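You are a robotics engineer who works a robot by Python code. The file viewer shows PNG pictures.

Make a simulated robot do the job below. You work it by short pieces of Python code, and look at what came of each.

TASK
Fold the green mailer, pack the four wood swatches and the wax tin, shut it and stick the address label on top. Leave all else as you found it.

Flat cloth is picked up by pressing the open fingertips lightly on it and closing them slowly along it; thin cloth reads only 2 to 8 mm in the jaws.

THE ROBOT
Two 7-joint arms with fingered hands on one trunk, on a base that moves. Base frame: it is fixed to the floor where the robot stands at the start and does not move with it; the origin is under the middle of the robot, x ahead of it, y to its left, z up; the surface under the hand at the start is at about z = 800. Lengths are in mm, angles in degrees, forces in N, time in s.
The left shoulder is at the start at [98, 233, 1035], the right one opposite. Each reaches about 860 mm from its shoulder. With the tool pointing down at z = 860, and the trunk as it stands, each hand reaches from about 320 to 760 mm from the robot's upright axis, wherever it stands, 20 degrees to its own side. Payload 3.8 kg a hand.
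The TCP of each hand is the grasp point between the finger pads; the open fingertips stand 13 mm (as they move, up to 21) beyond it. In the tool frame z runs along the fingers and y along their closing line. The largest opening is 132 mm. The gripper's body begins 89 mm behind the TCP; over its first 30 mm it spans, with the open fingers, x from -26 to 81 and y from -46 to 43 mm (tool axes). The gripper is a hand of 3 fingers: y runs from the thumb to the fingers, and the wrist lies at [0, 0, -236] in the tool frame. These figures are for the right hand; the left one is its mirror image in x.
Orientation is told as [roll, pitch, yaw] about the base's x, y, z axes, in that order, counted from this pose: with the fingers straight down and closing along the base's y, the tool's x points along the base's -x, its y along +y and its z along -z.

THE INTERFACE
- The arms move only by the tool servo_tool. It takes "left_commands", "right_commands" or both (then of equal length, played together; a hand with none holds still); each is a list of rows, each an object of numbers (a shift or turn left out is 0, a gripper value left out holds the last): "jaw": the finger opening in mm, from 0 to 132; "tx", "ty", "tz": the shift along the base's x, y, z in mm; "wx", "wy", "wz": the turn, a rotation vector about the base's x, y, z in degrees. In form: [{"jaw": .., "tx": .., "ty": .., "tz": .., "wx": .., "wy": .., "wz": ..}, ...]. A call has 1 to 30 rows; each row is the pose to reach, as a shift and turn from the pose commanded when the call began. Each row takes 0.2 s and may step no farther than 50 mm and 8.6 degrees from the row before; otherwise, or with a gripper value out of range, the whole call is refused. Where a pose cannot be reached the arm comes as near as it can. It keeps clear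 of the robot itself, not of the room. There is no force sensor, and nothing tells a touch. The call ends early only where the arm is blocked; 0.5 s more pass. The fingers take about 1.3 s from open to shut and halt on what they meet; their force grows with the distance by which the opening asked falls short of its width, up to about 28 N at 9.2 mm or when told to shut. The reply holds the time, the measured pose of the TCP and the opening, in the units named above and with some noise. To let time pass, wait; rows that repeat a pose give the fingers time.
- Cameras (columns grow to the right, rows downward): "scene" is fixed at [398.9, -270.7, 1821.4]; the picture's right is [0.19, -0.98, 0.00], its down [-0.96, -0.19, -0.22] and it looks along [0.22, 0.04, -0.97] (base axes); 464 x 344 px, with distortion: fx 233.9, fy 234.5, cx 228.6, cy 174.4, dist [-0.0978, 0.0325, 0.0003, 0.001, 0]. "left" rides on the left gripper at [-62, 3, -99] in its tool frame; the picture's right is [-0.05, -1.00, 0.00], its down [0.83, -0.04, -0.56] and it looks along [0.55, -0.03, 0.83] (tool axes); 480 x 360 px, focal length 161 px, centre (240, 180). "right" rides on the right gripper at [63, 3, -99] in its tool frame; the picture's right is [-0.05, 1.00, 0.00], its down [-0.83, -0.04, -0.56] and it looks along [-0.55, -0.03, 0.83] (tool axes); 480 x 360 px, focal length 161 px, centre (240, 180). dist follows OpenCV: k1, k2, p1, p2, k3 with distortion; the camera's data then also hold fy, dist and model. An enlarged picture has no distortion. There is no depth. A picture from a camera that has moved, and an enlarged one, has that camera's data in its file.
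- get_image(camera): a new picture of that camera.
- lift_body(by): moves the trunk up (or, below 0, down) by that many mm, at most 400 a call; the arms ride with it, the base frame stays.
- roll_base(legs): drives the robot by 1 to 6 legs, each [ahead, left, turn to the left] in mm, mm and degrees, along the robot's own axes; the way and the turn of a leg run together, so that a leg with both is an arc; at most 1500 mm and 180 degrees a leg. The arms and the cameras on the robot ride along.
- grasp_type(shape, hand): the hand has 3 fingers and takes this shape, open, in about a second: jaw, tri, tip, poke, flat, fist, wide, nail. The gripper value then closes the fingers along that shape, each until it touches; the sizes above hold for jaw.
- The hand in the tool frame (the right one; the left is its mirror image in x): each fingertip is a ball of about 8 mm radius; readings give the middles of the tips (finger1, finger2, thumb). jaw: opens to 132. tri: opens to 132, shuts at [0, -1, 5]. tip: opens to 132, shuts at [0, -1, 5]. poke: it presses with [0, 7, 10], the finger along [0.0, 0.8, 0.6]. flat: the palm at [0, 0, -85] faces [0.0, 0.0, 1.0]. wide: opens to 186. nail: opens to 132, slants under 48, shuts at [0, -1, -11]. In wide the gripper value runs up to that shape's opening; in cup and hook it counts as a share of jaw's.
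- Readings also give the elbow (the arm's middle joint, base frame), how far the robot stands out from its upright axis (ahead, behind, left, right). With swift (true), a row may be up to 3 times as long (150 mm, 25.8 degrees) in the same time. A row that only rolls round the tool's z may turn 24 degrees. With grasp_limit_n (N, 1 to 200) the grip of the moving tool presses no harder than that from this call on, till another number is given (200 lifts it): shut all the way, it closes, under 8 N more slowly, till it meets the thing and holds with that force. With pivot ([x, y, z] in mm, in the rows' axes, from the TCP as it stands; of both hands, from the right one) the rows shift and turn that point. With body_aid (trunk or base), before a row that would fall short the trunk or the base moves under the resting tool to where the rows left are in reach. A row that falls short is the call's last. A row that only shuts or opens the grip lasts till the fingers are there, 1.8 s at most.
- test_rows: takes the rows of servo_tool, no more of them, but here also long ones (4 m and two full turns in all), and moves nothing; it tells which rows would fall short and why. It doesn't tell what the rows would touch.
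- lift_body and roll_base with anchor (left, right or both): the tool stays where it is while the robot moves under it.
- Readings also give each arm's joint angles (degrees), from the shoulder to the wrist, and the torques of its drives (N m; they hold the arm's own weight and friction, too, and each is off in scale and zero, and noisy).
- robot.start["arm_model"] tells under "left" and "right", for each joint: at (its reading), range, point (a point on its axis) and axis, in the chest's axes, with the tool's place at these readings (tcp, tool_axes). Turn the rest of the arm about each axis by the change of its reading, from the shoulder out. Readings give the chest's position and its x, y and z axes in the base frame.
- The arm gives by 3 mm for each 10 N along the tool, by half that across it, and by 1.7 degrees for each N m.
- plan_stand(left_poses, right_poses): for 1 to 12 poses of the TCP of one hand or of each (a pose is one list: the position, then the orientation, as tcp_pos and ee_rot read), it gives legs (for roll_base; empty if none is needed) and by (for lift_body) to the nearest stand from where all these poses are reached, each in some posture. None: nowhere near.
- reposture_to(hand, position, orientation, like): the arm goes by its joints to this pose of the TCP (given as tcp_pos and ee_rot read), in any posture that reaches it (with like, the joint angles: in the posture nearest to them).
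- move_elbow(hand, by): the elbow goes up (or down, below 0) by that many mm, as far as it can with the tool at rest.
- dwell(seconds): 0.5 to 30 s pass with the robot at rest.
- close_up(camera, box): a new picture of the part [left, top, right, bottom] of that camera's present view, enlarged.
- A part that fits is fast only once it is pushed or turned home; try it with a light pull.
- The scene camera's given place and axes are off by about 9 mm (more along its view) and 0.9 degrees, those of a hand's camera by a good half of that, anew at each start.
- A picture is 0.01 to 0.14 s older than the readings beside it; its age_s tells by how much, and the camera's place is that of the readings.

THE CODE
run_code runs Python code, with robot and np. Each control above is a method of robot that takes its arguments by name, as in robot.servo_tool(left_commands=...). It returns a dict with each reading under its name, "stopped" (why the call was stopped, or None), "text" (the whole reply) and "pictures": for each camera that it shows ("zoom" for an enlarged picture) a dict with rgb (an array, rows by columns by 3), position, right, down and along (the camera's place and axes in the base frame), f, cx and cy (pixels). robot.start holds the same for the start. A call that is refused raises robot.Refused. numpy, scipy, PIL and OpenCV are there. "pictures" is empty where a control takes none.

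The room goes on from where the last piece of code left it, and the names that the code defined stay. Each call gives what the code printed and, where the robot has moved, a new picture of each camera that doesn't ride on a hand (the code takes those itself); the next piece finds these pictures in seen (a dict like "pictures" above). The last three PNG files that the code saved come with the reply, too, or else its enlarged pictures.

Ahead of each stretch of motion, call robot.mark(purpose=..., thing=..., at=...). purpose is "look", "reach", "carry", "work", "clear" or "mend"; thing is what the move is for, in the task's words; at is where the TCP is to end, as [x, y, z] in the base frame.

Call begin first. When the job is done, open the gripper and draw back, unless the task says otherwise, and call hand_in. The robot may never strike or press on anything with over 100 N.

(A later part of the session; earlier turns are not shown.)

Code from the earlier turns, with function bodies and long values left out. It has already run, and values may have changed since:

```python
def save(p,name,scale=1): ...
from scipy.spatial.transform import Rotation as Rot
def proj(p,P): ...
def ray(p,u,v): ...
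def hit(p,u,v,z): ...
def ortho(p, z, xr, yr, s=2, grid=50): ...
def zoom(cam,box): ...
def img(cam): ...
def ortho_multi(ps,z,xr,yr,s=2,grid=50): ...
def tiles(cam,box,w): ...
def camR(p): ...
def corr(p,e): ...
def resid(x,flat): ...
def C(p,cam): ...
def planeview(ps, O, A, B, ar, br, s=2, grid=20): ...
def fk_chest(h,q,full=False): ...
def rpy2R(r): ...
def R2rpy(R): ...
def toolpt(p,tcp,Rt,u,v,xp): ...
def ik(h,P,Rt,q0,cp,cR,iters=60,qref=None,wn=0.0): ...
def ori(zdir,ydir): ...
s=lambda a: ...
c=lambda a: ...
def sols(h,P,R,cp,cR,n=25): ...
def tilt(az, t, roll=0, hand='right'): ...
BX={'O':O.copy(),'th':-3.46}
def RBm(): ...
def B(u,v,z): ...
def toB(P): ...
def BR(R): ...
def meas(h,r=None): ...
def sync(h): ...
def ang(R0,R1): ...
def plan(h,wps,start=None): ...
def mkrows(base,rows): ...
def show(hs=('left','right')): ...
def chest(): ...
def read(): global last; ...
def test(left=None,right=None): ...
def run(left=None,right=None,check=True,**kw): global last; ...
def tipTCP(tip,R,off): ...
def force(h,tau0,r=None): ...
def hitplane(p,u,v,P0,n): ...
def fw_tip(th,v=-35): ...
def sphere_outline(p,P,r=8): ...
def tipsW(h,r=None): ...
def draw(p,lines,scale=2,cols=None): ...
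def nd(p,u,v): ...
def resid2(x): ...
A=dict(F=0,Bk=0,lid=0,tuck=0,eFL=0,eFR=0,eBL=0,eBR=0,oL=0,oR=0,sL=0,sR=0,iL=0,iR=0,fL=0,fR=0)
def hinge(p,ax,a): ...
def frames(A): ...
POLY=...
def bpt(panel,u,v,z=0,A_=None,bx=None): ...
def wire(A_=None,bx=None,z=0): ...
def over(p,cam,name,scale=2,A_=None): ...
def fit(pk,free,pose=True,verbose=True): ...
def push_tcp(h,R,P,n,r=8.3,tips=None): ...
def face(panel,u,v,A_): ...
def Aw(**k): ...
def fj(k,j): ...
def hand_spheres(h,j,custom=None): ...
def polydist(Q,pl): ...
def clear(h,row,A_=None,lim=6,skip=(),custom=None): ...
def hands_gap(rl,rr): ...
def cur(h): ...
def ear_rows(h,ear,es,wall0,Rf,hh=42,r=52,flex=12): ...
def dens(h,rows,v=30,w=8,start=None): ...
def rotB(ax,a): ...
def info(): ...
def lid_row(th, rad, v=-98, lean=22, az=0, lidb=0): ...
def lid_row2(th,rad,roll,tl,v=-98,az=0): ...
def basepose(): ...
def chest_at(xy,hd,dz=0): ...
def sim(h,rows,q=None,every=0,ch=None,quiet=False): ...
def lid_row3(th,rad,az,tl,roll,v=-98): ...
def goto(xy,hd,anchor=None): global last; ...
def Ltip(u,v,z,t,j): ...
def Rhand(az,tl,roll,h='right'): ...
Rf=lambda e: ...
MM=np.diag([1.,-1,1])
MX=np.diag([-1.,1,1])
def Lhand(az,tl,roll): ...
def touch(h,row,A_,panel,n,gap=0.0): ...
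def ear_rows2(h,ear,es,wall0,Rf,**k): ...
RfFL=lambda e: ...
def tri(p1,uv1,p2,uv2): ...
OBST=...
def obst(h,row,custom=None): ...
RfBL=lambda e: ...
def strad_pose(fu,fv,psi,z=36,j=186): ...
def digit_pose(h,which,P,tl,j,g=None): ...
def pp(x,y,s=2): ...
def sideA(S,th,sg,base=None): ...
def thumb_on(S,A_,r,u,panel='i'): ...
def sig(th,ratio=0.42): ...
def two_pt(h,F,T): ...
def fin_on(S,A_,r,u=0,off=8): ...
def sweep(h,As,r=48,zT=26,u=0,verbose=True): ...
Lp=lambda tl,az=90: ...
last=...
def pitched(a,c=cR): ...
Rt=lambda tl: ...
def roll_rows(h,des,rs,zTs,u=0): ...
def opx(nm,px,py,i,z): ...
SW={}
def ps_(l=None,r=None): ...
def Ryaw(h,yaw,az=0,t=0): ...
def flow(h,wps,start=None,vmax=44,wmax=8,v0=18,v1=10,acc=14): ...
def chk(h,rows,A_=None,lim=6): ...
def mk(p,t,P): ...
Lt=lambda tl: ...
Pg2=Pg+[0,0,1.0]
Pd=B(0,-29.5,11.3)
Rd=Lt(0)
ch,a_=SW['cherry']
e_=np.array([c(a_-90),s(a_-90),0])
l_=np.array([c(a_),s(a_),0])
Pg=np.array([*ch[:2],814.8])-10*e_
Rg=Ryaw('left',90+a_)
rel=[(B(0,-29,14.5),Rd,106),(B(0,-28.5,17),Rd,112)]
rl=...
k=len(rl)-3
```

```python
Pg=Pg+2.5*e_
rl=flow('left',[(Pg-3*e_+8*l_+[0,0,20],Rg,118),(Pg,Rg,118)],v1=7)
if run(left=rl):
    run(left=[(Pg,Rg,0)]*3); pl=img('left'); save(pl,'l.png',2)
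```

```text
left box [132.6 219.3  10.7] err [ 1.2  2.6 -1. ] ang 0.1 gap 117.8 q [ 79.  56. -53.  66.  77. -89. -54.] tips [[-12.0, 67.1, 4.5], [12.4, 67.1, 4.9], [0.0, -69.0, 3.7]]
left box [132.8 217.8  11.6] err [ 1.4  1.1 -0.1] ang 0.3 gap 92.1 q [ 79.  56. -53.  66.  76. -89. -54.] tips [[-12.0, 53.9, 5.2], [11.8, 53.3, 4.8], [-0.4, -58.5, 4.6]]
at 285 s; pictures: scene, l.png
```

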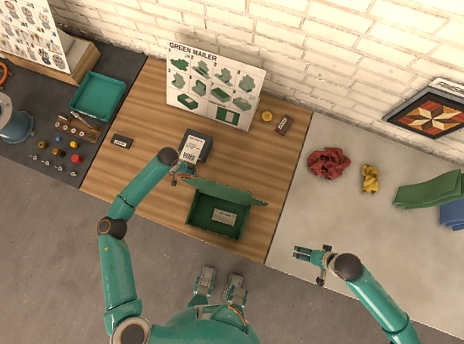

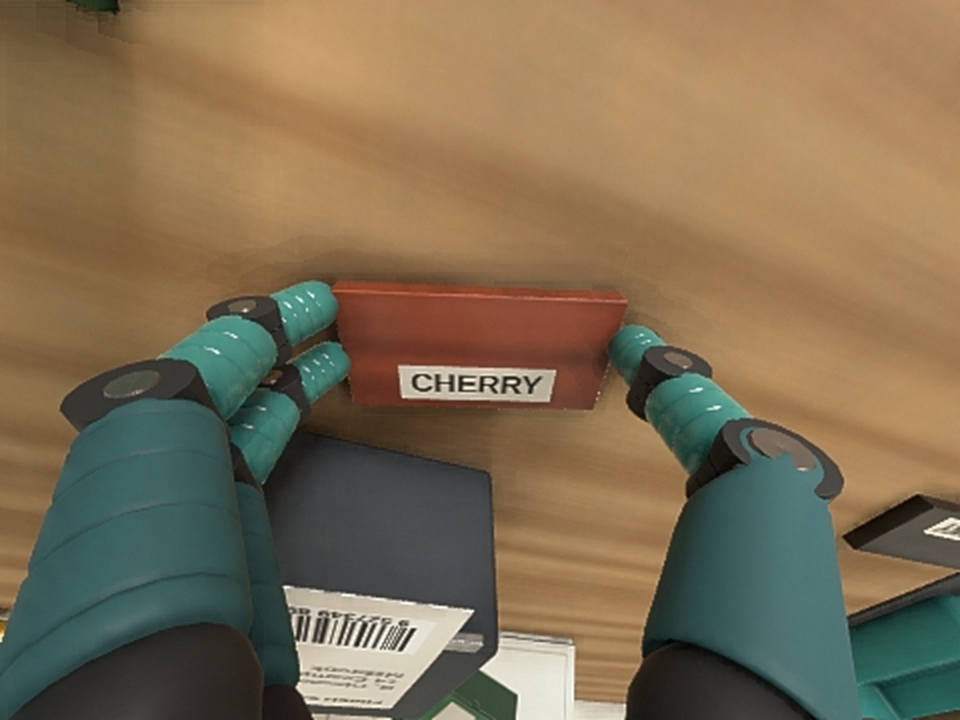

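```python
Pd=B(-7,-29.5,22.2)
rl=flow('left',[(Pg-3*e_+8*l_+[0,0,18],None,0),(Pg-10*e_+50*l_+[0,0,42],None,0),([485,35,895],Ryaw('left',184),0),(B(-6,140,108),Rd,0),(B(-7,20,106),Rd,0),(B(-7,-27,72),Rd,0),(Pd,Rd,0)],v0=8,v1=6)
chk('left',[(P,R,100) for P,R,j in rl]); print(len(rl))
mk('carry','cherry wood swatch into the mailer',Pd)
if run(left=rl):
    pl=img('left'); save(pl,'l.png',2)
# body outline from the side view taken earlier
Rz=Rot.from_euler('z',-0.561,degrees=True).as_matrix(); P_=np.array([406.4,-321.0,803.1])+Rz@np.array([1.1,100,69.8]); R_=Rz@Rot.from_euler('x',-9.5,degrees=True).as_matrix()@Lhand(90,80,0)
o=P_+R_@np.array([-62,3,-99.]); ri,dn,al=(R_@np.array(v) for v in ([-.05,-1,0],[.83,-.04,-.56],[.55,-.03,.83]))
for px,py in ((950,80),(900,140),(865,250),(880,345),(800,440),(812,520),(850,610)):
    d=al+ri*(px/2-240)/161+dn*(py/2-180)/161
    print((px,py),[(o+d*(y_-o[1])/d[1]).round(0) for y_ in (-306,-380)])
print(o)
q=C(img('scene'),'scene'); print([hit(q,120+460/2*220/464,230+470/2*0.5+0,z_).round(0) for z_ in (800,900,1000)])
```

```text
0 [569. -20. 823.] 100 {} {'label': ('f2_1', 7.7)}
17
left box [ -4.6 -30.7  26.3] err [ 2.4 -1.2  4.1] ang 0.8 gap 78.1 q [ 85.  44. -64. 103.  76. -94. -16.] tips [[-11.4, 47.0, 5.2], [12.4, 47.0, 5.3], [0.6, -50.7, 3.9]]
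(950, 80) [array([ 206., -306.,  969.]), array([ 123., -380.,  982.])]
(900, 140) [array([ 211., -306.,  947.]), array([ 130., -380.,  951.])]
(865, 250) [array([ 190., -306.,  897.]), array([ 100., -380.,  881.])]
(880, 345) [array([ 133., -306.,  836.]), array([  20., -380.,  796.])]
(800, 440) [array([ 130., -306.,  742.]), array([  15., -380.,  664.])]
(812, 520) [array([  39., -306.,  621.]), array([-112., -380.,  494.])]
(850, 610) [array([-184., -306.,  376.]), array([-424., -380.,  150.])]
[ 412.4429061  -122.59447132  935.76156624]
[array([ -93., -377.,  800.]), array([ -46., -367.,  900.]), array([   1., -357., 1000.])]
at 289 s; pictures: scene, l.png
```

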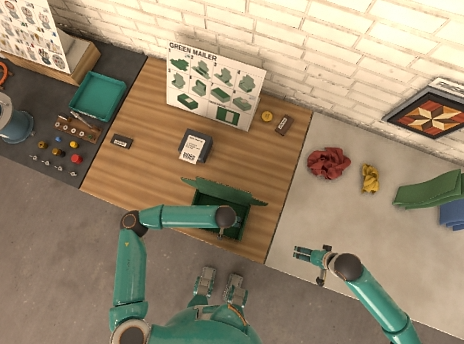

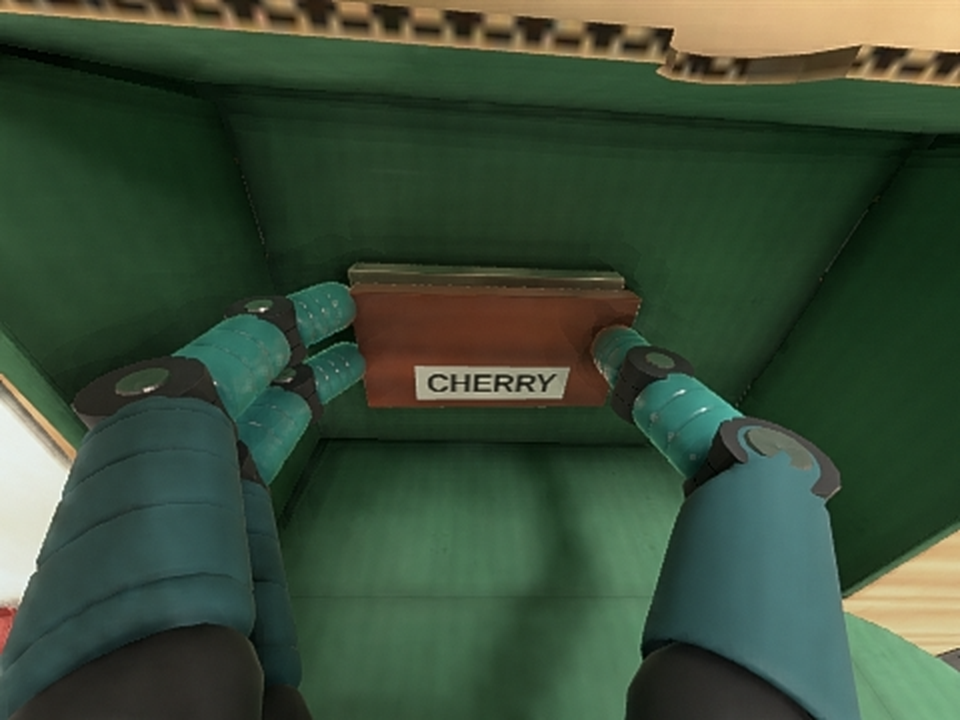

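```python
rel=[(B(-6,-29,27),Rd,92),(B(-6,-28,31),Rd,108)]
rl=rel+flow('left',[(B(-6,-24,62),None,112),(B(-6,20,102),None,114),(B(0,170,112),Ryaw('left',174),118)],start=rel[-1],v1=25)
chk('left',rl,lim=4)
mk('reach','ebony wood swatch',[661,296,814])
if run(left=rl):
    print(meas('right')[0]); goto((28,-195),-14); show()
    z2=zoom('scene',(180,175,280,250)); over(z2,'scene','s.png',2); pl=img('left'); save(pl,'l.png',2)
```

```text
left box [ -0.3 170.4 108.5] err [-0.3  0.4 -3.5] ang 0.3 gap 117.3 q [ 79.  76. -51. 109.  90. -94. -41.] tips [[-12.3, 65.8, 5.6], [11.4, 66.8, 5.1], [-0.2, -68.1, 4.2]]
[ 343.  -586.9  939.9]
['time: 298.7', 'trunk travel left (down, up): [-427.0, 55.0]', 'robot x, y, heading: [30.1, -192.1, -13.8]', 'stands out: [523.0, 280.0, 563.0, 585.0]', 'chest position: [49.2, -196.0, 1129.5]', 'chest axes: [[0.9139, -0.2253, -0.3377], [0.2393, 0.971, -0.0003], [0.328, -0.0805, 0.9412]]']
left box [115.8 205.3 108.3] err [0. 0. 0.] ang 0.0 gap 117.2 q [ 79.  76. -51. 109.  90. -94. -41.] tips [[-12.3, 65.8, 5.6], [11.4, 66.8, 5.1], [-0.2, -68.1, 4.2]]
right box [ -23.7 -313.8  138.8] err [0. 0. 0.] ang 0.0 gap 69.2 q [ 74.  83. -43. 121. 100. -89. -35.] tips [[11.7, 41.7, 4.1], [-11.1, 42.2, 3.8], [0.1, -43.8, 4.2]]
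at 299 s; pictures: scene, s.png, l.png
```

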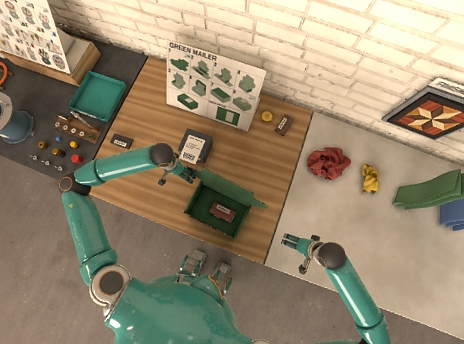

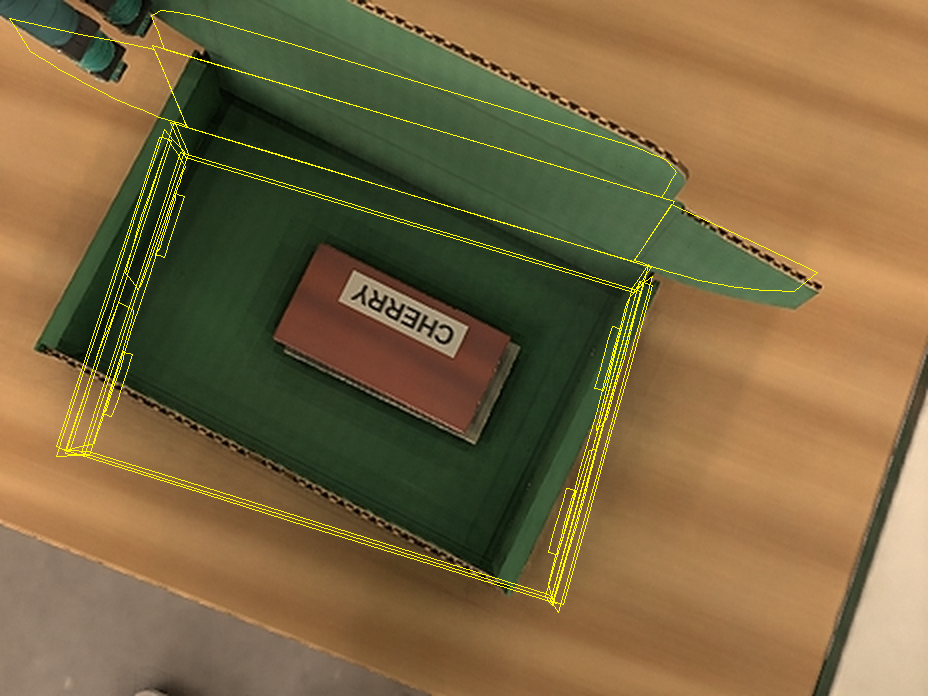

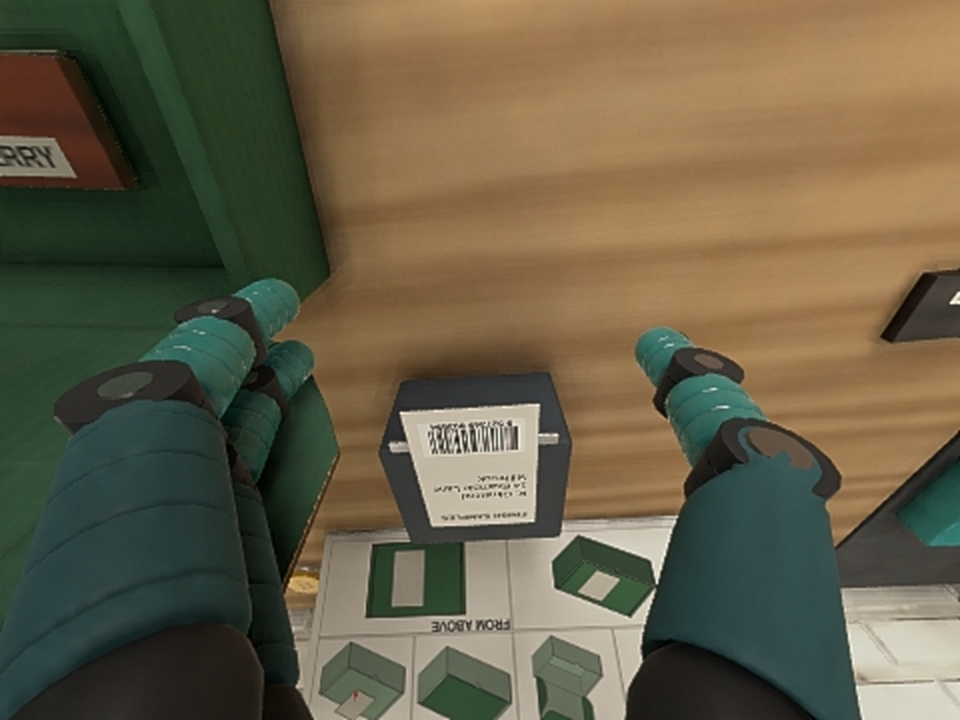

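```python
z3=zoom('scene',(170,160,290,250))
pk=[(z2,'scene','oL',-75,189,39,348,2),(z2,'scene','oL',75,189,197,54,2),(z2,'scene','oR',-75,-189,506,594,2),(z2,'scene','oR',75,-189,655,285,2),(z2,'scene','fR',262,-168,820,288,2),(z2,'scene','F',-146.5,-112.5,498,587,2),(z2,'scene','F',-146.5,112.5,50,352,2),(pl,'left','oL',75,115.4,329,272,2)]
fit(pk,['F','Bk']); print(BX,A)
over(z3,'scene','s.png',2); over(pl,'left','l.png',2)
print(clear('left',cur('left'),None,20))
q=C(z2,'scene'); cc=np.array([toB(hit(q,*pp(*p),803.1+17)) for p in ((323,243),(510,337),(463,432),(274,338))]); print(cc.round(1),cc.mean(0).round(1))
ql=C(pl,'left'); print([hit(ql,*pp(*p),z_).round(1) for p,z_ in (((922,274),800.3),((881,338),800.3),((890,343),809))])
print([hit(ql,*pp(*p),875.5).round(1) for p in ((399,411),(540,404),(535,524),(431,527))])
```

```text
shift [ 19.8   8.5 -10.1] {'F': np.float64(90.9), 'Bk': np.float64(83.6)} res [1.7 0.9 0.9 1.  0.6 1.7 2.3 0.8]
{'O': array([ 440.52951398, -218.2358558 ,  803.1       ]), 'th': np.float64(-15.096902789895985)} {'F': np.float64(90.86124793799007), 'Bk': np.float64(83.58680187677668), 'lid': 0.5, 'tuck': 0, 'eFL': 89, 'eFR': 89, 'eBL': 89, 'eBR': 89, 'oL': 90, 'oR': 90, 'sL': 90, 'sR': 90, 'iL': 90, 'iR': 90, 'fL': 0, 'fR': 4}
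{'fL': ('f2tip', 3.9)}
[[ 27.2  30.   17. ]
 [ 27.7 -68.1  17. ]
 [-20.9 -68.   17. ]
 [-22.3  30.   17. ]] [  2.9 -19.   17. ]
[array([632.7, 251.8, 800.3]), array([681.4, 247.3, 800.3]), array([679.9, 244.4, 809. ])]
[array([605.5, -86.7, 875.5]), array([618.3, -11.1, 875.5]), array([735.3, -29.6, 875.5]), array([ 720.9, -105.9,  875.5])]
at 299 s; pictures: s.png, l.png
```

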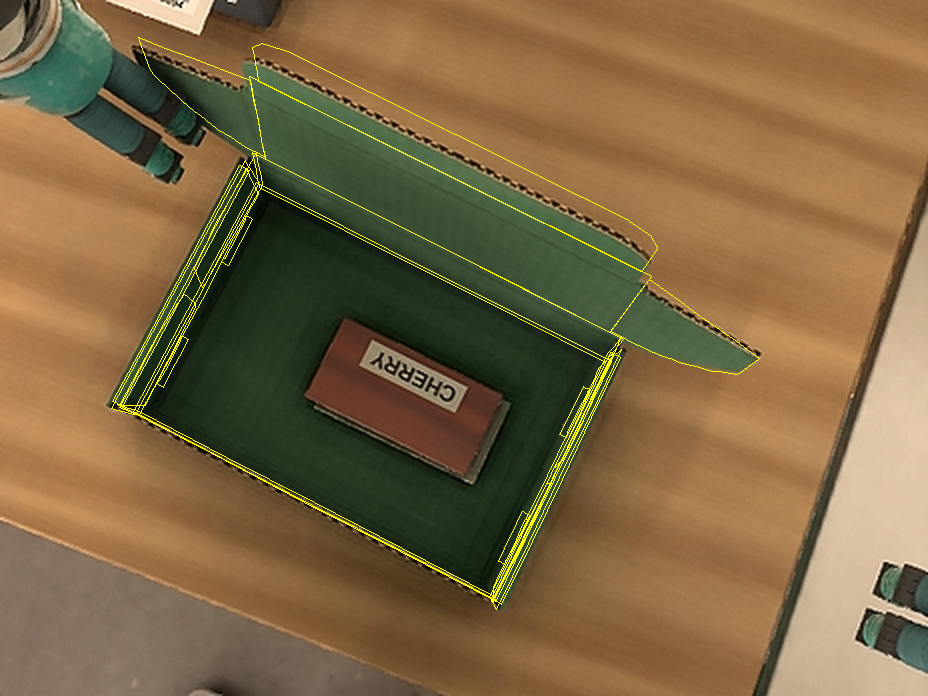

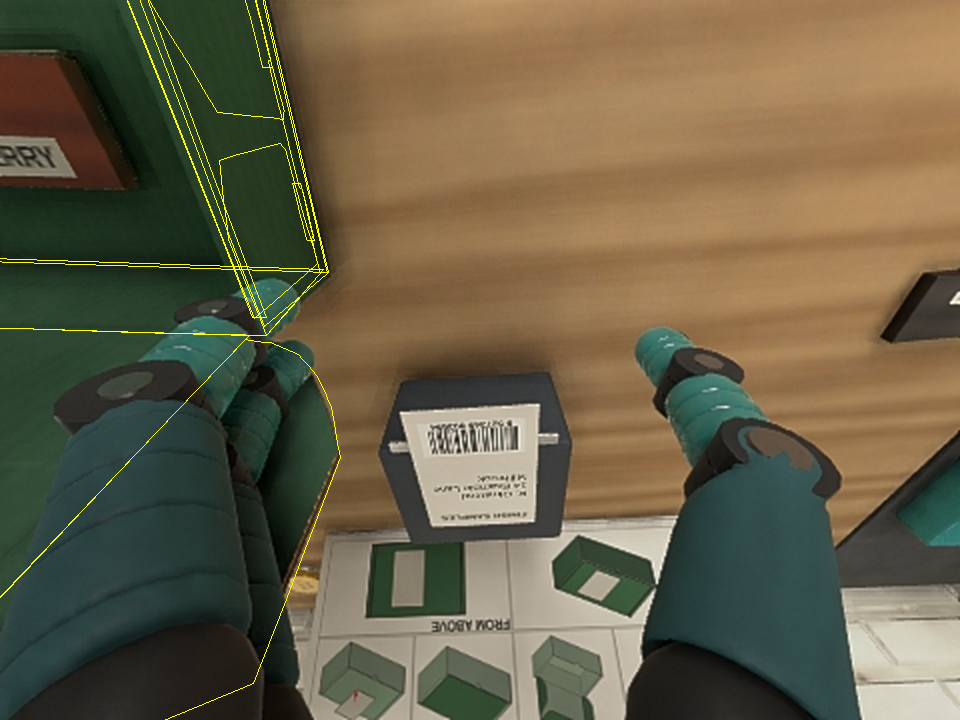

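```python
A.update(Bk=85,fR=2)
eb,a_=SW['ebony']; e_=np.array([c(a_-90),s(a_-90),0]); l_=np.array([c(a_),s(a_),0])
Pg=np.array([661.5,297,813.3]); Rg=Ryaw('left',90+a_); c0=cur('left')
rl=flow('left',[(c0[0]+[-6,30,0],None,118),([580,170,895],Rg,120),(Pg+[-4,-8,42],Rg,120)],v0=12,v1=16)
chk('left',rl,lim=4); sim('left',rl+[(Pg,Rg,118)],every=3)
mk('reach','ebony wood swatch',Pg)
if run(left=rl):
    pl=img('left'); ql=C(pl,'left'); chs=np.array([np.array([*Pg[:2],809])+a*50*l_+b*25*e_ for a,b in ((1,1),(1,-1),(-1,-1),(-1,1),(1,1))])
    draw(pl,[proj(ql,chs)],2).save('l.png')
```

```text
0 [ 84.  80. -59. 110.  93. -89. -42.] 0.0 26
3 [ 79.  94. -61. 108.  97. -82. -53.] 0.0 33
6 [ 74.  99. -64.  93. 101. -78. -70.] 0.0 37
9 [ 73.  89. -65.  62. 101. -79. -92.] 0.0 36
left n 12 worst err, margin [ 0.  25.6] end q [ 71.  81. -64.  50. 100. -76. -99.]
left box [ 77.3 541.2  53.5] err [-0.1 -5.   1.3] ang 0.1 gap 119.3 q [ 67.  85. -52.  57.  95. -84. -94.] tips [[-12.2, 68.1, 4.9], [11.9, 68.6, 5.2], [-0.1, -69.0, 4.2]]
at 301 s; pictures: scene, l.png
```

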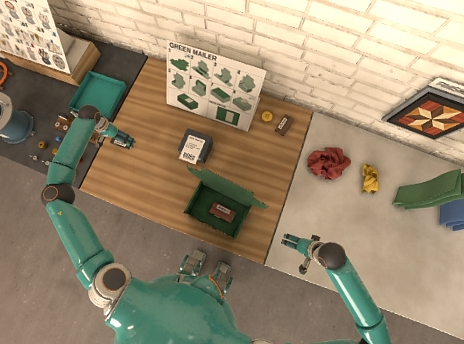

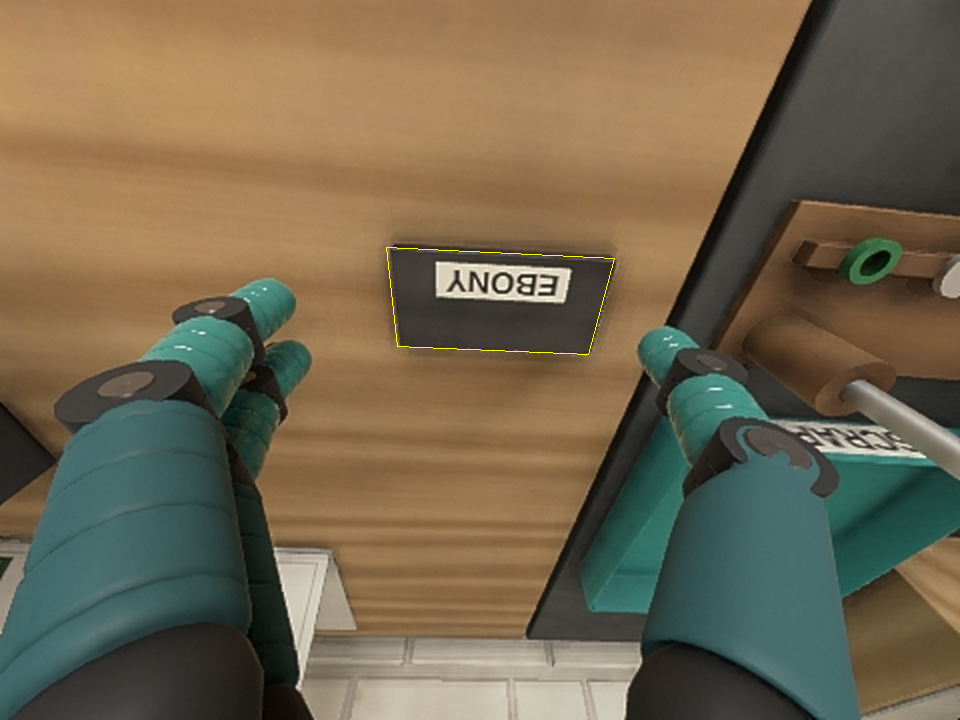

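```python
rl=flow('left',[(Pg+[0,1,20],Rg,120),(Pg,Rg,118)],v1=6)
if run(left=rl):
    run(left=[(Pg,Rg,0)]*3+[(Pg+[0,0,0.4],Rg,0)]*2); pl=img('left'); save(pl,'l.png',2)
```

```text
left box [ 78.8 553.8  10.6] err [-0.4 -1.2  0.4] ang 0.1 gap 118.5 q [ 65.  80. -52.  50.  94. -80. -98.] tips [[-12.0, 67.1, 5.0], [12.1, 67.5, 5.0], [0.1, -67.9, 3.9]]
left box [ 79.3 553.2  11.3] err [ 0.2 -1.8  0.7] ang 0.1 gap 94.6 q [ 65.  80. -52.  50.  93. -80. -98.] tips [[-12.4, 53.5, 4.8], [11.4, 53.9, 5.1], [0.5, -59.6, 4.0]]
at 304 s; pictures: scene, l.png
```

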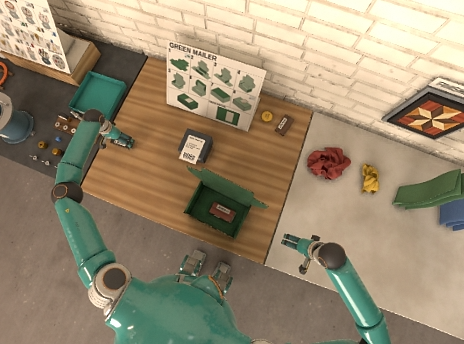

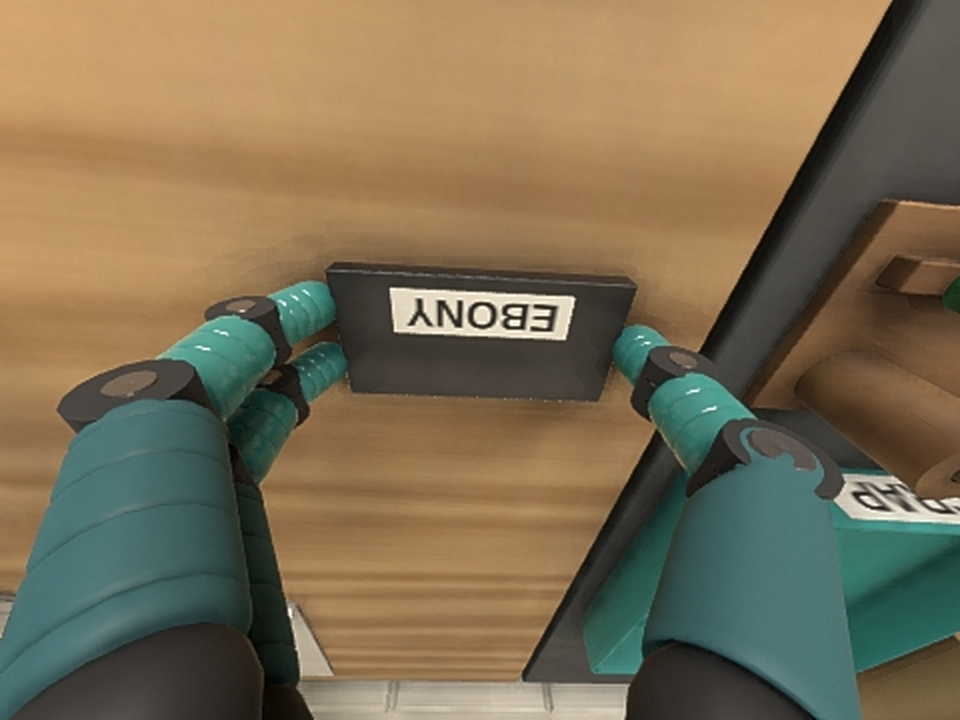

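```python
Rd=Lt(0); Pd=B(1,-26,14.2+16.6-0.5)
rl=flow('left',[(Pg+[-3,-12,16],None,0),([570,150,838],None,0),(B(0,235,62),Rd,0),(B(0,175,100),Rd,0),(B(0,90,110),Rd,0),(B(1,0,100),Rd,0),(B(1,-25,66),Rd,0),(Pd,Rd,0)],v0=10,v1=6,vmax=48)
chk('left',[(P,R,100) for P,R,j in rl],lim=8); print(len(rl)); sim('left',rl,every=4)
k=[i for i,r in enumerate(rl) if toB(r[0])[1]<300][0]
mk('carry','ebony wood swatch into the mailer',Pd)
if run(left=rl[:k],grasp_limit_n=6):
    if last['left_finger_gap']>90: run(left=rl[k:])
    pl=img('left'); save(pl,'l.png',2)
```

```text
19
0 [ 66.  82. -52.  52.  94. -81. -97.] 0.0 34
4 [ 60.  93. -52.  89.  95. -76. -70.] 0.0 39
8 [ 66.  91. -53. 117.  90. -80. -44.] 0.0 27
12 [ 90.  70. -61. 124.  92. -92. -17.] 0.0 20
16 [101.  46. -78. 114.  87. -84.  -2.] 0.0 30
left n 19 worst err, margin [ 0.  19.9] end q [100.  46. -82. 113.  85. -81.  -2.]
left box [ 11.6 323.9  39.4] err [-1.8  0.3 -3.1] ang 0.7 gap 93.1 q [ 60.  92. -50. 111.  90. -78. -50.] tips [[-12.4, 53.5, 4.8], [11.4, 53.9, 5.1], [0.5, -59.6, 4.0]]
left box [  0.5 -28.   32.8] err [-0.5 -2.   2.5] ang 0.2 gap 93.1 q [ 86.  41. -65. 112.  76. -96.  -4.] tips [[-12.4, 53.5, 4.8], [11.4, 53.9, 5.1], [0.5, -59.6, 4.0]]
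at 309 s; pictures: scene, l.png
```

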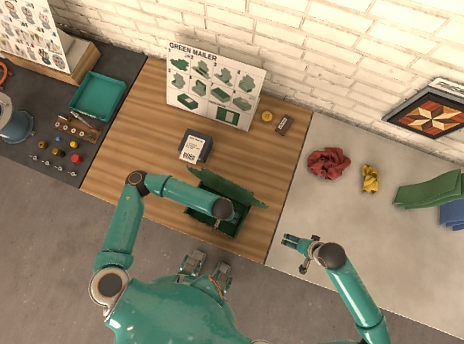

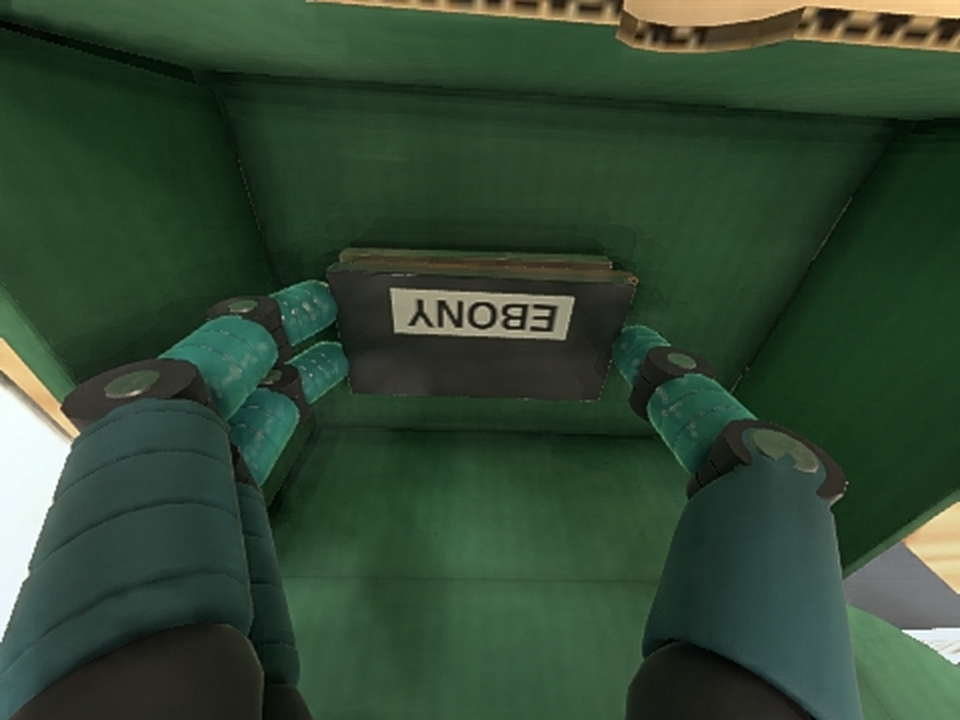

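```python
def armclear(h,q,ch,A_=None):
    cp,cR=ch; p,R,pts,axs=fk_chest(h,q,True); W=cp+pts@cR.T; T=frames(A_ or A); best=(1e9,None)
    for a,b,r0,r1,nm in ((1,3,68,58,'upper'),(3,5,58,48,'fore')):
        t=np.linspace(0,1,12); S_=toB(W[a]+t[:,None]*(W[b]-W[a])); rad=r0+(r1-r0)*t
        for n in ('lid','tuck','fL','fR','oL','oR','F'):
            Q=(S_-T[n][:3,3])@T[n][:3,:3]; d=polydist(Q,POLY[n])-rad
            if d.min()<best[0]: best=(d.min(),nm,n)
    return round(best[0]),best[1],best[2],W[3].round(0)
def trial(h,rows,q,ch,A_=None):
    q=np.array(q,float); we=0; wc=(999,); wm=99
    for i,(P,R,j) in enumerate(rows):
        q,e,m,el=ik(h,P,R,q,*ch,iters=12 if i else 60,wn=0.05); we=max(we,e); wm=min(wm,m); a=armclear(h,q,ch,A_)
        if a[0]<wc[0]: wc=a+(i,)
    return q,round(we,1),round(wm),wc
wl,aw=SW['walnut']; q0=last['right_joint angles']; th0=BX['th']
for base,hd,thb in (((70,-300),30,-15),((70,-350),50,-15),((70,-350),50,5),((75,-340),42,5),((75,-340),42,-15)):
    BX['th']=thb; ch_=chest_at(base,hd); out=[]
    st=(np.array([600,-560,930.]),Ryaw('right',0),110)
    for nm,P,R in (('walL',[893,-441,814],Ryaw('right',aw-90)),('walW8',[872,-433,815],Ryaw('right',aw-180,aw-180,8)),('tin0',[915,-352,814],Ryaw('right',10)),('tin12',[915,-352,816],Ryaw('right',10,10,12)),('tin24',[915,-352,818],Ryaw('right',10,10,24))):
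        q,e,m,wc=trial('right',plan('right',[(np.array(P)+[0,0,50],R,60,40),(P,R,60,40)],start=st),q0,ch_); out.append((nm,e,round(q[3]),wc[0]))
    print(base,hd,thb,out)
    for nm,P,R in (('stackL',B(0,-26,42),Ryaw('right',thb)),('stackW',B(0,-26,42),Ryaw('right',thb+90,thb+90,8)),('tin',B(3,58,14),Ryaw('right',thb+90,thb+90,12))):
        r_=plan('right',[(B(-10,-260,130),R,60,40),(B(-5,toB(P)[1],125),R,60,40),(P,R,60,40)],start=st); q,e,m,wc=trial('right',r_,q0,ch_); print('    ',nm,e,m,q.round(0),wc)
BX['th']=th0
```

```text
(70, -300) 30 -15 [('walL', np.float64(56.0), 19, 80), ('walW8', np.float64(0.0), 38, 85), ('tin0', np.float64(143.9), 2, 16), ('tin12', np.float64(46.7), 4, 2), ('tin24', np.float64(0.0), 46, 72)]
     stackL 194.5 0 [ 90.  61. -74. 133.  81. -85.  47.] (-21, 'fore', 'tuck', array([ 565., -510., 1112.]), 15)
     stackW 206.6 0 [ 86.  66. -72. 139.  74. -80. -42.] (-2, 'fore', 'tuck', array([ 560., -540., 1110.]), 18)
     tin 207.7 0 [ 90.  55. -79. 124.  69. -73. -43.] (-46, 'fore', 'tuck', array([ 566., -479., 1099.]), 20)
(70, -350) 50 -15 [('walL', np.float64(0.0), 38, 94), ('walW8', np.float64(0.0), 65, 121), ('tin0', np.float64(23.2), 19, 44), ('tin12', np.float64(0.0), 50, 89), ('tin24', np.float64(0.0), 69, 112)]
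     stackL 204.5 0 [ 87.  79. -76. 142.  81. -78.  59.] (-28, 'fore', 'tuck', array([ 616., -471., 1146.]), 15)
     stackW 218.7 0 [ 82.  83. -74. 144.  71. -74. -27.] (-26, 'fore', 'tuck', array([ 614., -499., 1146.]), 18)
     tin 239.8 0 [ 81.  72. -74. 134.  66. -73. -31.] (-44, 'fore', 'tuck', array([ 616., -448., 1109.]), 20)
(70, -350) 50 5 [('walL', np.float64(0.0), 38, 116), ('walW8', np.float64(0.0), 65, 154), ('tin0', np.float64(23.2), 19, 65), ('tin12', np.float64(0.0), 50, 109), ('tin24', np.float64(0.0), 69, 141)]
     stackL 130.2 0 [ 80.  79. -68. 141.  81. -82.  37.] (-1, 'fore', 'tuck', array([ 616., -483., 1130.]), 13)
     stackW 142.4 0 [ 75.  85. -66. 144.  75. -73. -54.] (11, 'fore', 'tuck', array([ 610., -519., 1139.]), 20)
     tin 144.3 0 [ 78.  71. -71. 134.  68. -72. -52.] (-29, 'fore', 'tuck', array([ 615., -448., 1098.]), 22)
(75, -340) 42 5 [('walL', np.float64(0.0), 25, 96), ('walW8', np.float64(0.0), 59, 147), ('tin0', np.float64(121.6), 2, 11), ('tin12', np.float64(0.0), 40, 90), ('tin24', np.float64(0.0), 63, 130)]
     stackL 117.8 0 [ 83.  69. -68. 136.  81. -86.  33.] (2, 'fore', 'tuck', array([ 604., -495., 1108.]), 13)
     stackW 119.8 0 [ 84.  76. -73. 141.  76. -74. -57.] (20, 'fore', 'tuck', array([ 601., -527., 1131.]), 20)
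     tin 124.7 0 [ 87.  63. -78. 129.  70. -71. -54.] (-22, 'fore', 'tuck', array([ 604., -455., 1104.]), 22)
(75, -340) 42 -15 [('walL', np.float64(0.0), 25, 81), ('walW8', np.float64(0.0), 59, 115), ('tin0', np.float64(121.6), 2, 1), ('tin12', np.float64(0.0), 40, 76), ('tin24', np.float64(0.0), 63, 103)]
     stackL 219.4 0 [ 89.  69. -75. 138.  81. -82.  56.] (-30, 'fore', 'tuck', array([ 605., -484., 1127.]), 15)
     stackW 229.3 0 [ 89.  74. -78. 144.  72. -75. -30.] (-14, 'fore', 'tuck', array([ 604., -508., 1138.]), 18)
     tin 237.8 0 [ 90.  63. -81. 129.  68. -71. -34.] (-49, 'fore', 'tuck', array([ 604., -455., 1115.]), 20)
at 309 s; pictures: none, as the robot has not moved
```

```python
zq=zoom('scene',(230,55,330,150)); save(zq,'s.png',2); q=C(zq,'scene')
ortho_multi([q],800.3,(780,1060),(-560,-220),s=2.5,grid=20).save('o.png')
BXs={k:(v.copy() if hasattr(v,'copy') else v) for k,v in BX.items()}
BX['th']=20.; BX['O']=np.array([456.,-220,803.1])
for base,hd in (((75,-340),42),((80,-345),45)):
    ch_=chest_at(base,hd); st=(np.array([640,-560,930.]),Ryaw('right',45),110)
    Pw=np.array([893.4,-441.4,814]); Rw=Ryaw('right',aw-90); Pt=np.array([915,-352,816.]); Rtn=Ryaw('right',20,20,12)
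    r1=plan('right',[(Pw+[0,0,40],Rw,118,40),(Pw,Rw,118,40)],start=st); q,e,m,wc=trial('right',r1,q0,ch_); print('walnut',e,m,q.round(0),wc)
    Rd_=Ryaw('right',20)
    r2=plan('right',[([700,-440,850],Ryaw('right',45),0,40),(B(-5,-215,100),Rd_,0,40),(B(-3,-40,110),Rd_,0,40),(B(0,-26,42),Rd_,0,40)],start=r1[-1]); q,e,m,wc=trial('right',r2,q,ch_); print('place',e,m,q.round(0),wc)
    r3=plan('right',[(B(-3,-40,110),Rd_,100,40),(B(-5,-215,110),Rd_,90,40),([720,-430,880],Rtn,70,40),(Pt+[0,-20,40],Rtn,70,40),(Pt,Rtn,70,40)],start=r2[-1]); q,e,m,wc=trial('right',r3,q,ch_); print('tin',e,m,q.round(0),wc)
    for nm,P,R in (('top',B(0,-24,52),Ryaw('right',20,20,12)),('floor',B(3,64,14),Ryaw('right',110,110,12))):
        r4=plan('right',[([720,-430,860],Rtn,0,40),(B(-5,-215,100),R,0,40),(B(-3,toB(P)[1],115),R,0,40),(P,R,0,40)],start=r3[-1]); q_,e,m,wc=trial('right',r4,q,ch_); print(nm,e,m,q_.round(0),wc,clear('right',(P,R,56),None,10))
BX.update(BXs)
```

```text
walnut 0.0 17 [  77.   67.  -55.   25.   87.  -83. -142.] (116, 'fore', 'fR', array([ 602., -495., 1088.]), 8)
place 0.0 1 [ 77.  70. -61. 134.  81. -88.  13.] (35, 'fore', 'tuck', array([ 601., -510., 1094.]), 16)
tin 2.8 0 [ 80.  68. -65.  40.  91. -68. -78.] (47, 'fore', 'tuck', array([ 603., -516., 1143.]), 0)
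top 80.1 0 [ 82.  68. -67. 142.  69. -92.  24.] (64, 'fore', 'tuck', array([ 604., -493., 1105.]), 17) {}
floor 1.2 0 [ 82.  62. -71. 127.  73. -73. -74.] (18, 'fore', 'tuck', array([ 602., -462., 1085.]), 27) {'base': ('f1tip', -1.4), 'Bk': ('th_1', 6.6), 'table': ('f1tip', 1.4)}
walnut 0.0 14 [  72.   76.  -60.   37.   97.  -80. -136.] (145, 'fore', 'fR', array([ 610., -525., 1100.]), 8)
place 16.3 0 [ 74.  72. -59. 136.  80. -89.  15.] (32, 'fore', 'tuck', array([ 613., -504., 1094.]), 16)
tin 21.5 0 [ 76.  74. -64.  48.  92. -67. -74.] (45, 'fore', 'tuck', array([ 614., -510., 1142.]), 0)
top 106.4 0 [ 79.  70. -64. 144.  69. -94.  27.] (57, 'fore', 'tuck', array([ 615., -484., 1099.]), 17) {}
floor 23.5 0 [ 81.  64. -71. 129.  72. -73. -71.] (11, 'fore', 'tuck', array([ 613., -455., 1086.]), 27) {'base': ('f1tip', -1.4), 'Bk': ('th_1', 6.6), 'table': ('f1tip', 1.4)}
at 309 s; pictures: s.png, o.png
```

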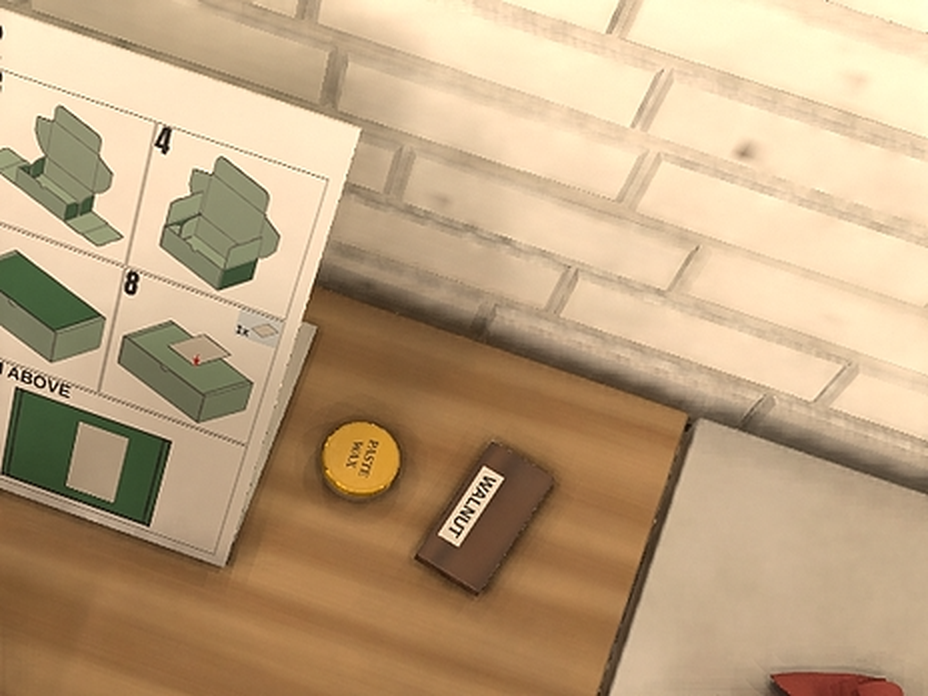

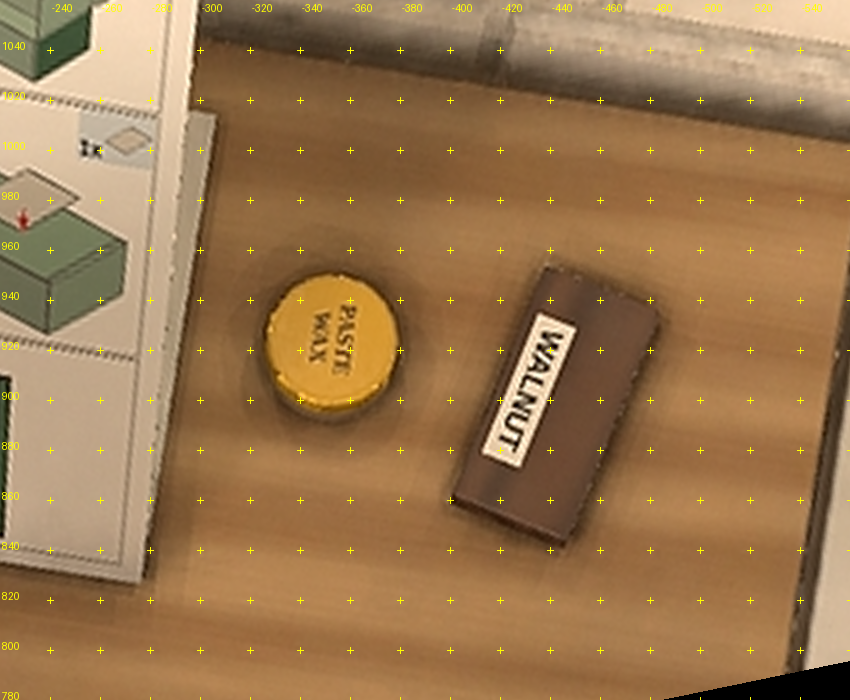

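```python
rel=[(B(1,-26,33.5),Rd,106),(B(1,-26,38),Rd,112)]
Pp=B(0,112,57)
rl=rel+flow('left',[(B(1,-22,70),None,110),(B(0,30,102),None,80),(B(0,100,102),None,44),(B(0,112,80),None,36),(Pp,None,32)],start=rel[-1],v1=10)
chk('left',rl,lim=4)
mk('reach','green mailer: its left wall, to turn the box toward the right arm',Pp)
if run(left=rl,grasp_limit_n=200):
    rl=[(Pp,Rd,0)]*3
    O0=BX['O'].copy(); O1=np.array([462.,-200.,O0[2]]); dth=20-BX['th']
    for a in (0.04,0.14,0.28,0.43,0.58,0.73,0.86,0.96,1.0):
        Rz=Rot.from_euler('z',dth*a,degrees=True).as_matrix(); rl.append((O0+(O1-O0)*a+Rz@(Pp-O0),Rz@Rd,0))
    e=rl[-1]; rl+=[e,(e[0],e[1],28),(e[0]+[0,0,4],e[1],34)]
    rl+=flow('left',[(e[0]+[0,0,40],None,40),(e[0]+[-15,60,75],None,40),([395,70,940],Ryaw('left',185),40)],start=rl[-1],v1=20)
    rr=flow('right',[([480,-570,940],Ryaw('right',10),90),([590,-560,930],Ryaw('right',30),110)],vmax=30)
    rr=[cur('right')]*(len(rl)-len(rr))+rr
    mk('carry','green mailer: turn it to face the right arm',e[0])
    if run(left=rl,right=rr):
        BX['O']=O1; BX['th']=20.
        z2=zoom('scene',(170,160,290,250)); over(z2,'scene','s.png',2)
```

```text
left box [ -1.5 112.5  60. ] err [-1.5  0.5  3. ] ang 0.2 gap 33.3 q [ 78.  65. -56. 123.  83. -93. -18.] tips [[-12.0, 18.4, 3.9], [12.3, 18.7, 4.1], [0.8, -24.7, 3.1]]
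left box [-121.   265.3  138.9] err [-2.  -1.2  2. ] ang 0.3 gap 39.5 q [ 60. 119. -40. 142. 108. -72. -23.] tips [[-12.1, 28.6, 4.9], [12.4, 28.4, 4.8], [-0.2, -29.0, 3.9]]
right box [ 231.2 -291.8  125.5] err [-2.2 -0.8 -1.4] ang 0.2 gap 110.7 q [  96.   47.  -56.   60.   80.  -99. -102.] tips [[11.7, 63.5, 5.6], [-12.1, 62.7, 6.6], [-0.1, -65.6, 4.6]]
at 317 s; pictures: scene, s.png
```

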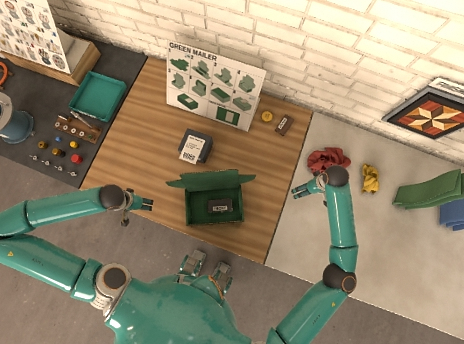

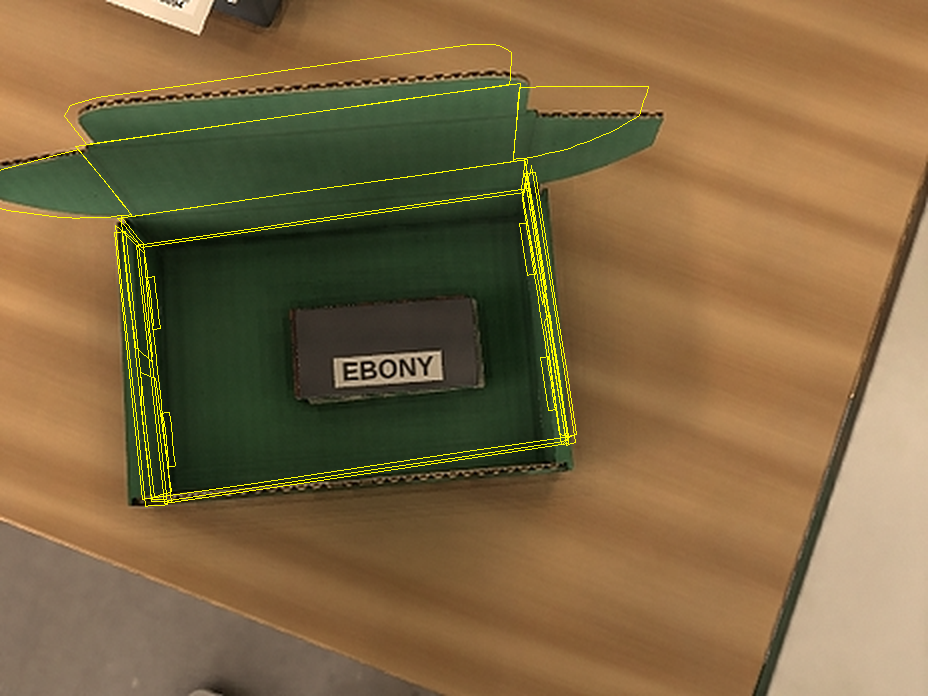

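```python
pk=[(z2,'scene','oL',-75,189,131,505,2),(z2,'scene','oL',75,189,117,232,2),(z2,'scene','oR',-75,-189,571,470,2),(z2,'scene','oR',75,-189,545,190,2),(z2,'scene','fR',262,-168,662,115,2),(z2,'scene','F',-146.5,-112.5,562,465,2),(z2,'scene','F',-146.5,112.5,139,501,2),(z2,'scene','tuck',290.5,99.5,92,146,2)]
fit(pk[:-1],['F','Bk']); print(BX,A)
q=C(z2,'scene'); cc=np.array([toB(hit(q,*pp(*p),803.1+28)) for p in ((295,310),(469,298),(478,386),(301,398))]); print(cc.round(1),cc.mean(0).round(1)); stk=cc.mean(0)
mk('reach','walnut wood swatch',[893,-441,814])
goto((76,-342),42.5,anchor='right'); show()
```

```text
shift [-7.7 -1.  -3.4] {'F': np.float64(92.1), 'Bk': np.float64(84.5)} res [2.3 3.1 0.6 1.1 0.7 1.2 0.7]
{'O': array([ 454.30674196, -201.04055538,  803.1       ]), 'th': np.float64(16.599580891448113)} {'F': np.float64(92.13082744280668), 'Bk': np.float64(84.54837870962449), 'lid': 0.5, 'tuck': 0, 'eFL': 89, 'eFR': 89, 'eBL': 89, 'eBR': 89, 'oL': 90, 'oR': 90, 'sL': 90, 'sR': 90, 'iL': 90, 'iR': 90, 'fL': 0, 'fR': 2}
[[ 26.4  26.9  28. ]
 [ 24.8 -71.   28. ]
 [-24.4 -71.7  28. ]
 [-22.6  26.8  28. ]] [  1.1 -22.2  28. ]
['time: 326.0', 'trunk travel left (down, up): [-427.0, 54.0]', 'robot x, y, heading: [42.7, -303.3, 25.3]', 'stands out: [420.0, 280.0, 612.0, 613.0]', 'chest position: [63.8, -295.7, 1130.3]', 'chest axes: [[0.8529, 0.3995, -0.3361], [-0.4242, 0.9056, 0.0], [0.3043, 0.1425, 0.9418]]', "stopped in leg 1: the robot was blocked (the scanner: something stands in the base's way); the commanded pose is now the measured one"]
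left box [-184.1  398.7  138.7] err [0. 0. 0.] ang 0.0 gap 39.5 q [ 60. 118. -40. 142. 107. -72. -23.] tips [[-12.1, 28.6, 4.9], [12.4, 28.4, 4.8], [-0.2, -29.0, 3.9]]
right box [  17.3 -392.6  125.6] err [0. 0. 0.] ang 0.0 gap 111.0 q [ 56. 115. -47. 113. 108. -72. -74.] tips [[11.7, 63.5, 5.6], [-12.1, 62.7, 6.6], [-0.1, -65.6, 4.6]]
at 326 s; pictures: scene
```

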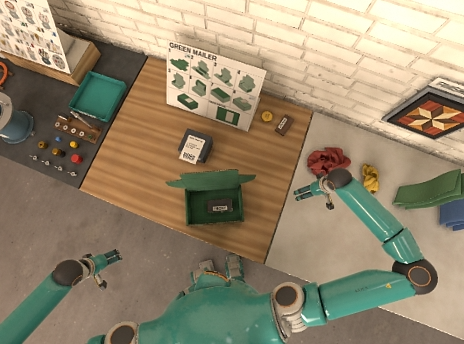

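```python
Rz=Rot.from_euler('z',1.48,degrees=True).as_matrix(); P_=np.array([391.4,-333.8,803.1])+Rz@np.array([-49.7,270.1,44.5]); R_=Rz@MM@tilt(90,52,0)@MX
o=P_+R_@np.array([-62,3,-99.]); ri,dn,al=(R_@np.array(v) for v in ([-.05,-1,0],[.83,-.04,-.56],[.55,-.03,.83]))
for px,py in ((665,172),(662,186),(637,162),(745,10),(700,14),(830,6)):
    d=al+ri*(px/2-240)/161+dn*(py/2-180)/161; print((px,py),(o+d*(0-o[2])/d[2]).round(0))
pl=img('left'); save(pl,'l.png',2); z=zoom('scene',(150,230,310,344)); save(z,'s.png',2); print(last['text'])
```

```text
(665, 172) [ 310. -421.    0.]
(662, 186) [ 340. -416.    0.]
(637, 162) [ 296. -500.    0.]
(745, 10) [  46. -376.    0.]
(700, 14) [  40. -459.    0.]
(830, 6) [  59. -247.    0.]
time: 326.0
left_tcp_pos: [164.0, 128.5, 941.8]
left_ee_rot: [-0.2, -0.1, -135.7]
left_finger_gap: 39.5
left_shape: jaw
left_fingertips: [[-12.1, 28.6, 4.9], [12.4, 28.4, 4.8], [-0.2, -29.0, 3.9]]
left_joint angles: [59.5, 118.4, -39.9, 142.0, 107.2, -72.1, -23.0]
left_joint torques: [3.6, 9.44, 4.77, -0.71, 0.08, 0.12, 0.08]
left_elbow: [-110.2, 213.2, 1261.5]
right_tcp_pos: [583.0, -572.3, 928.7]
right_ee_rot: [-0.1, -0.2, 28.8]
right_finger_gap: 111.0
right_shape: jaw
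right_fingertips: [[11.7, 63.5, 5.6], [-12.1, 62.7, 6.6], [-0.1, -65.6, 4.6]]
right_joint angles: [55.8, 115.0, -47.0, 113.2, 107.5, -72.4, -74.2]
right_joint torques: [5.44, 10.48, 5.7, -1.81, 0.12, -0.03, 0.07]
right_elbow: [358.1, -750.3, 1244.6]
trunk travel left (down, up): [-427.0, 54.0]
robot x, y, heading: [42.7, -303.3, 25.3]
stands out: [420.0, 280.0, 612.0, 613.0]
chest position: [63.8, -295.7, 1130.3]
chest axes: [[0.8529, 0.3995, -0.3361], [-0.4242, 0.9056, 0.0], [0.3043, 0.1425, 0.9418]]
stopped in leg 1: the robot was blocked (the scanner: something stands in the base's way); the commanded pose is now the measured one
at 326 s; pictures: l.png, s.png
```

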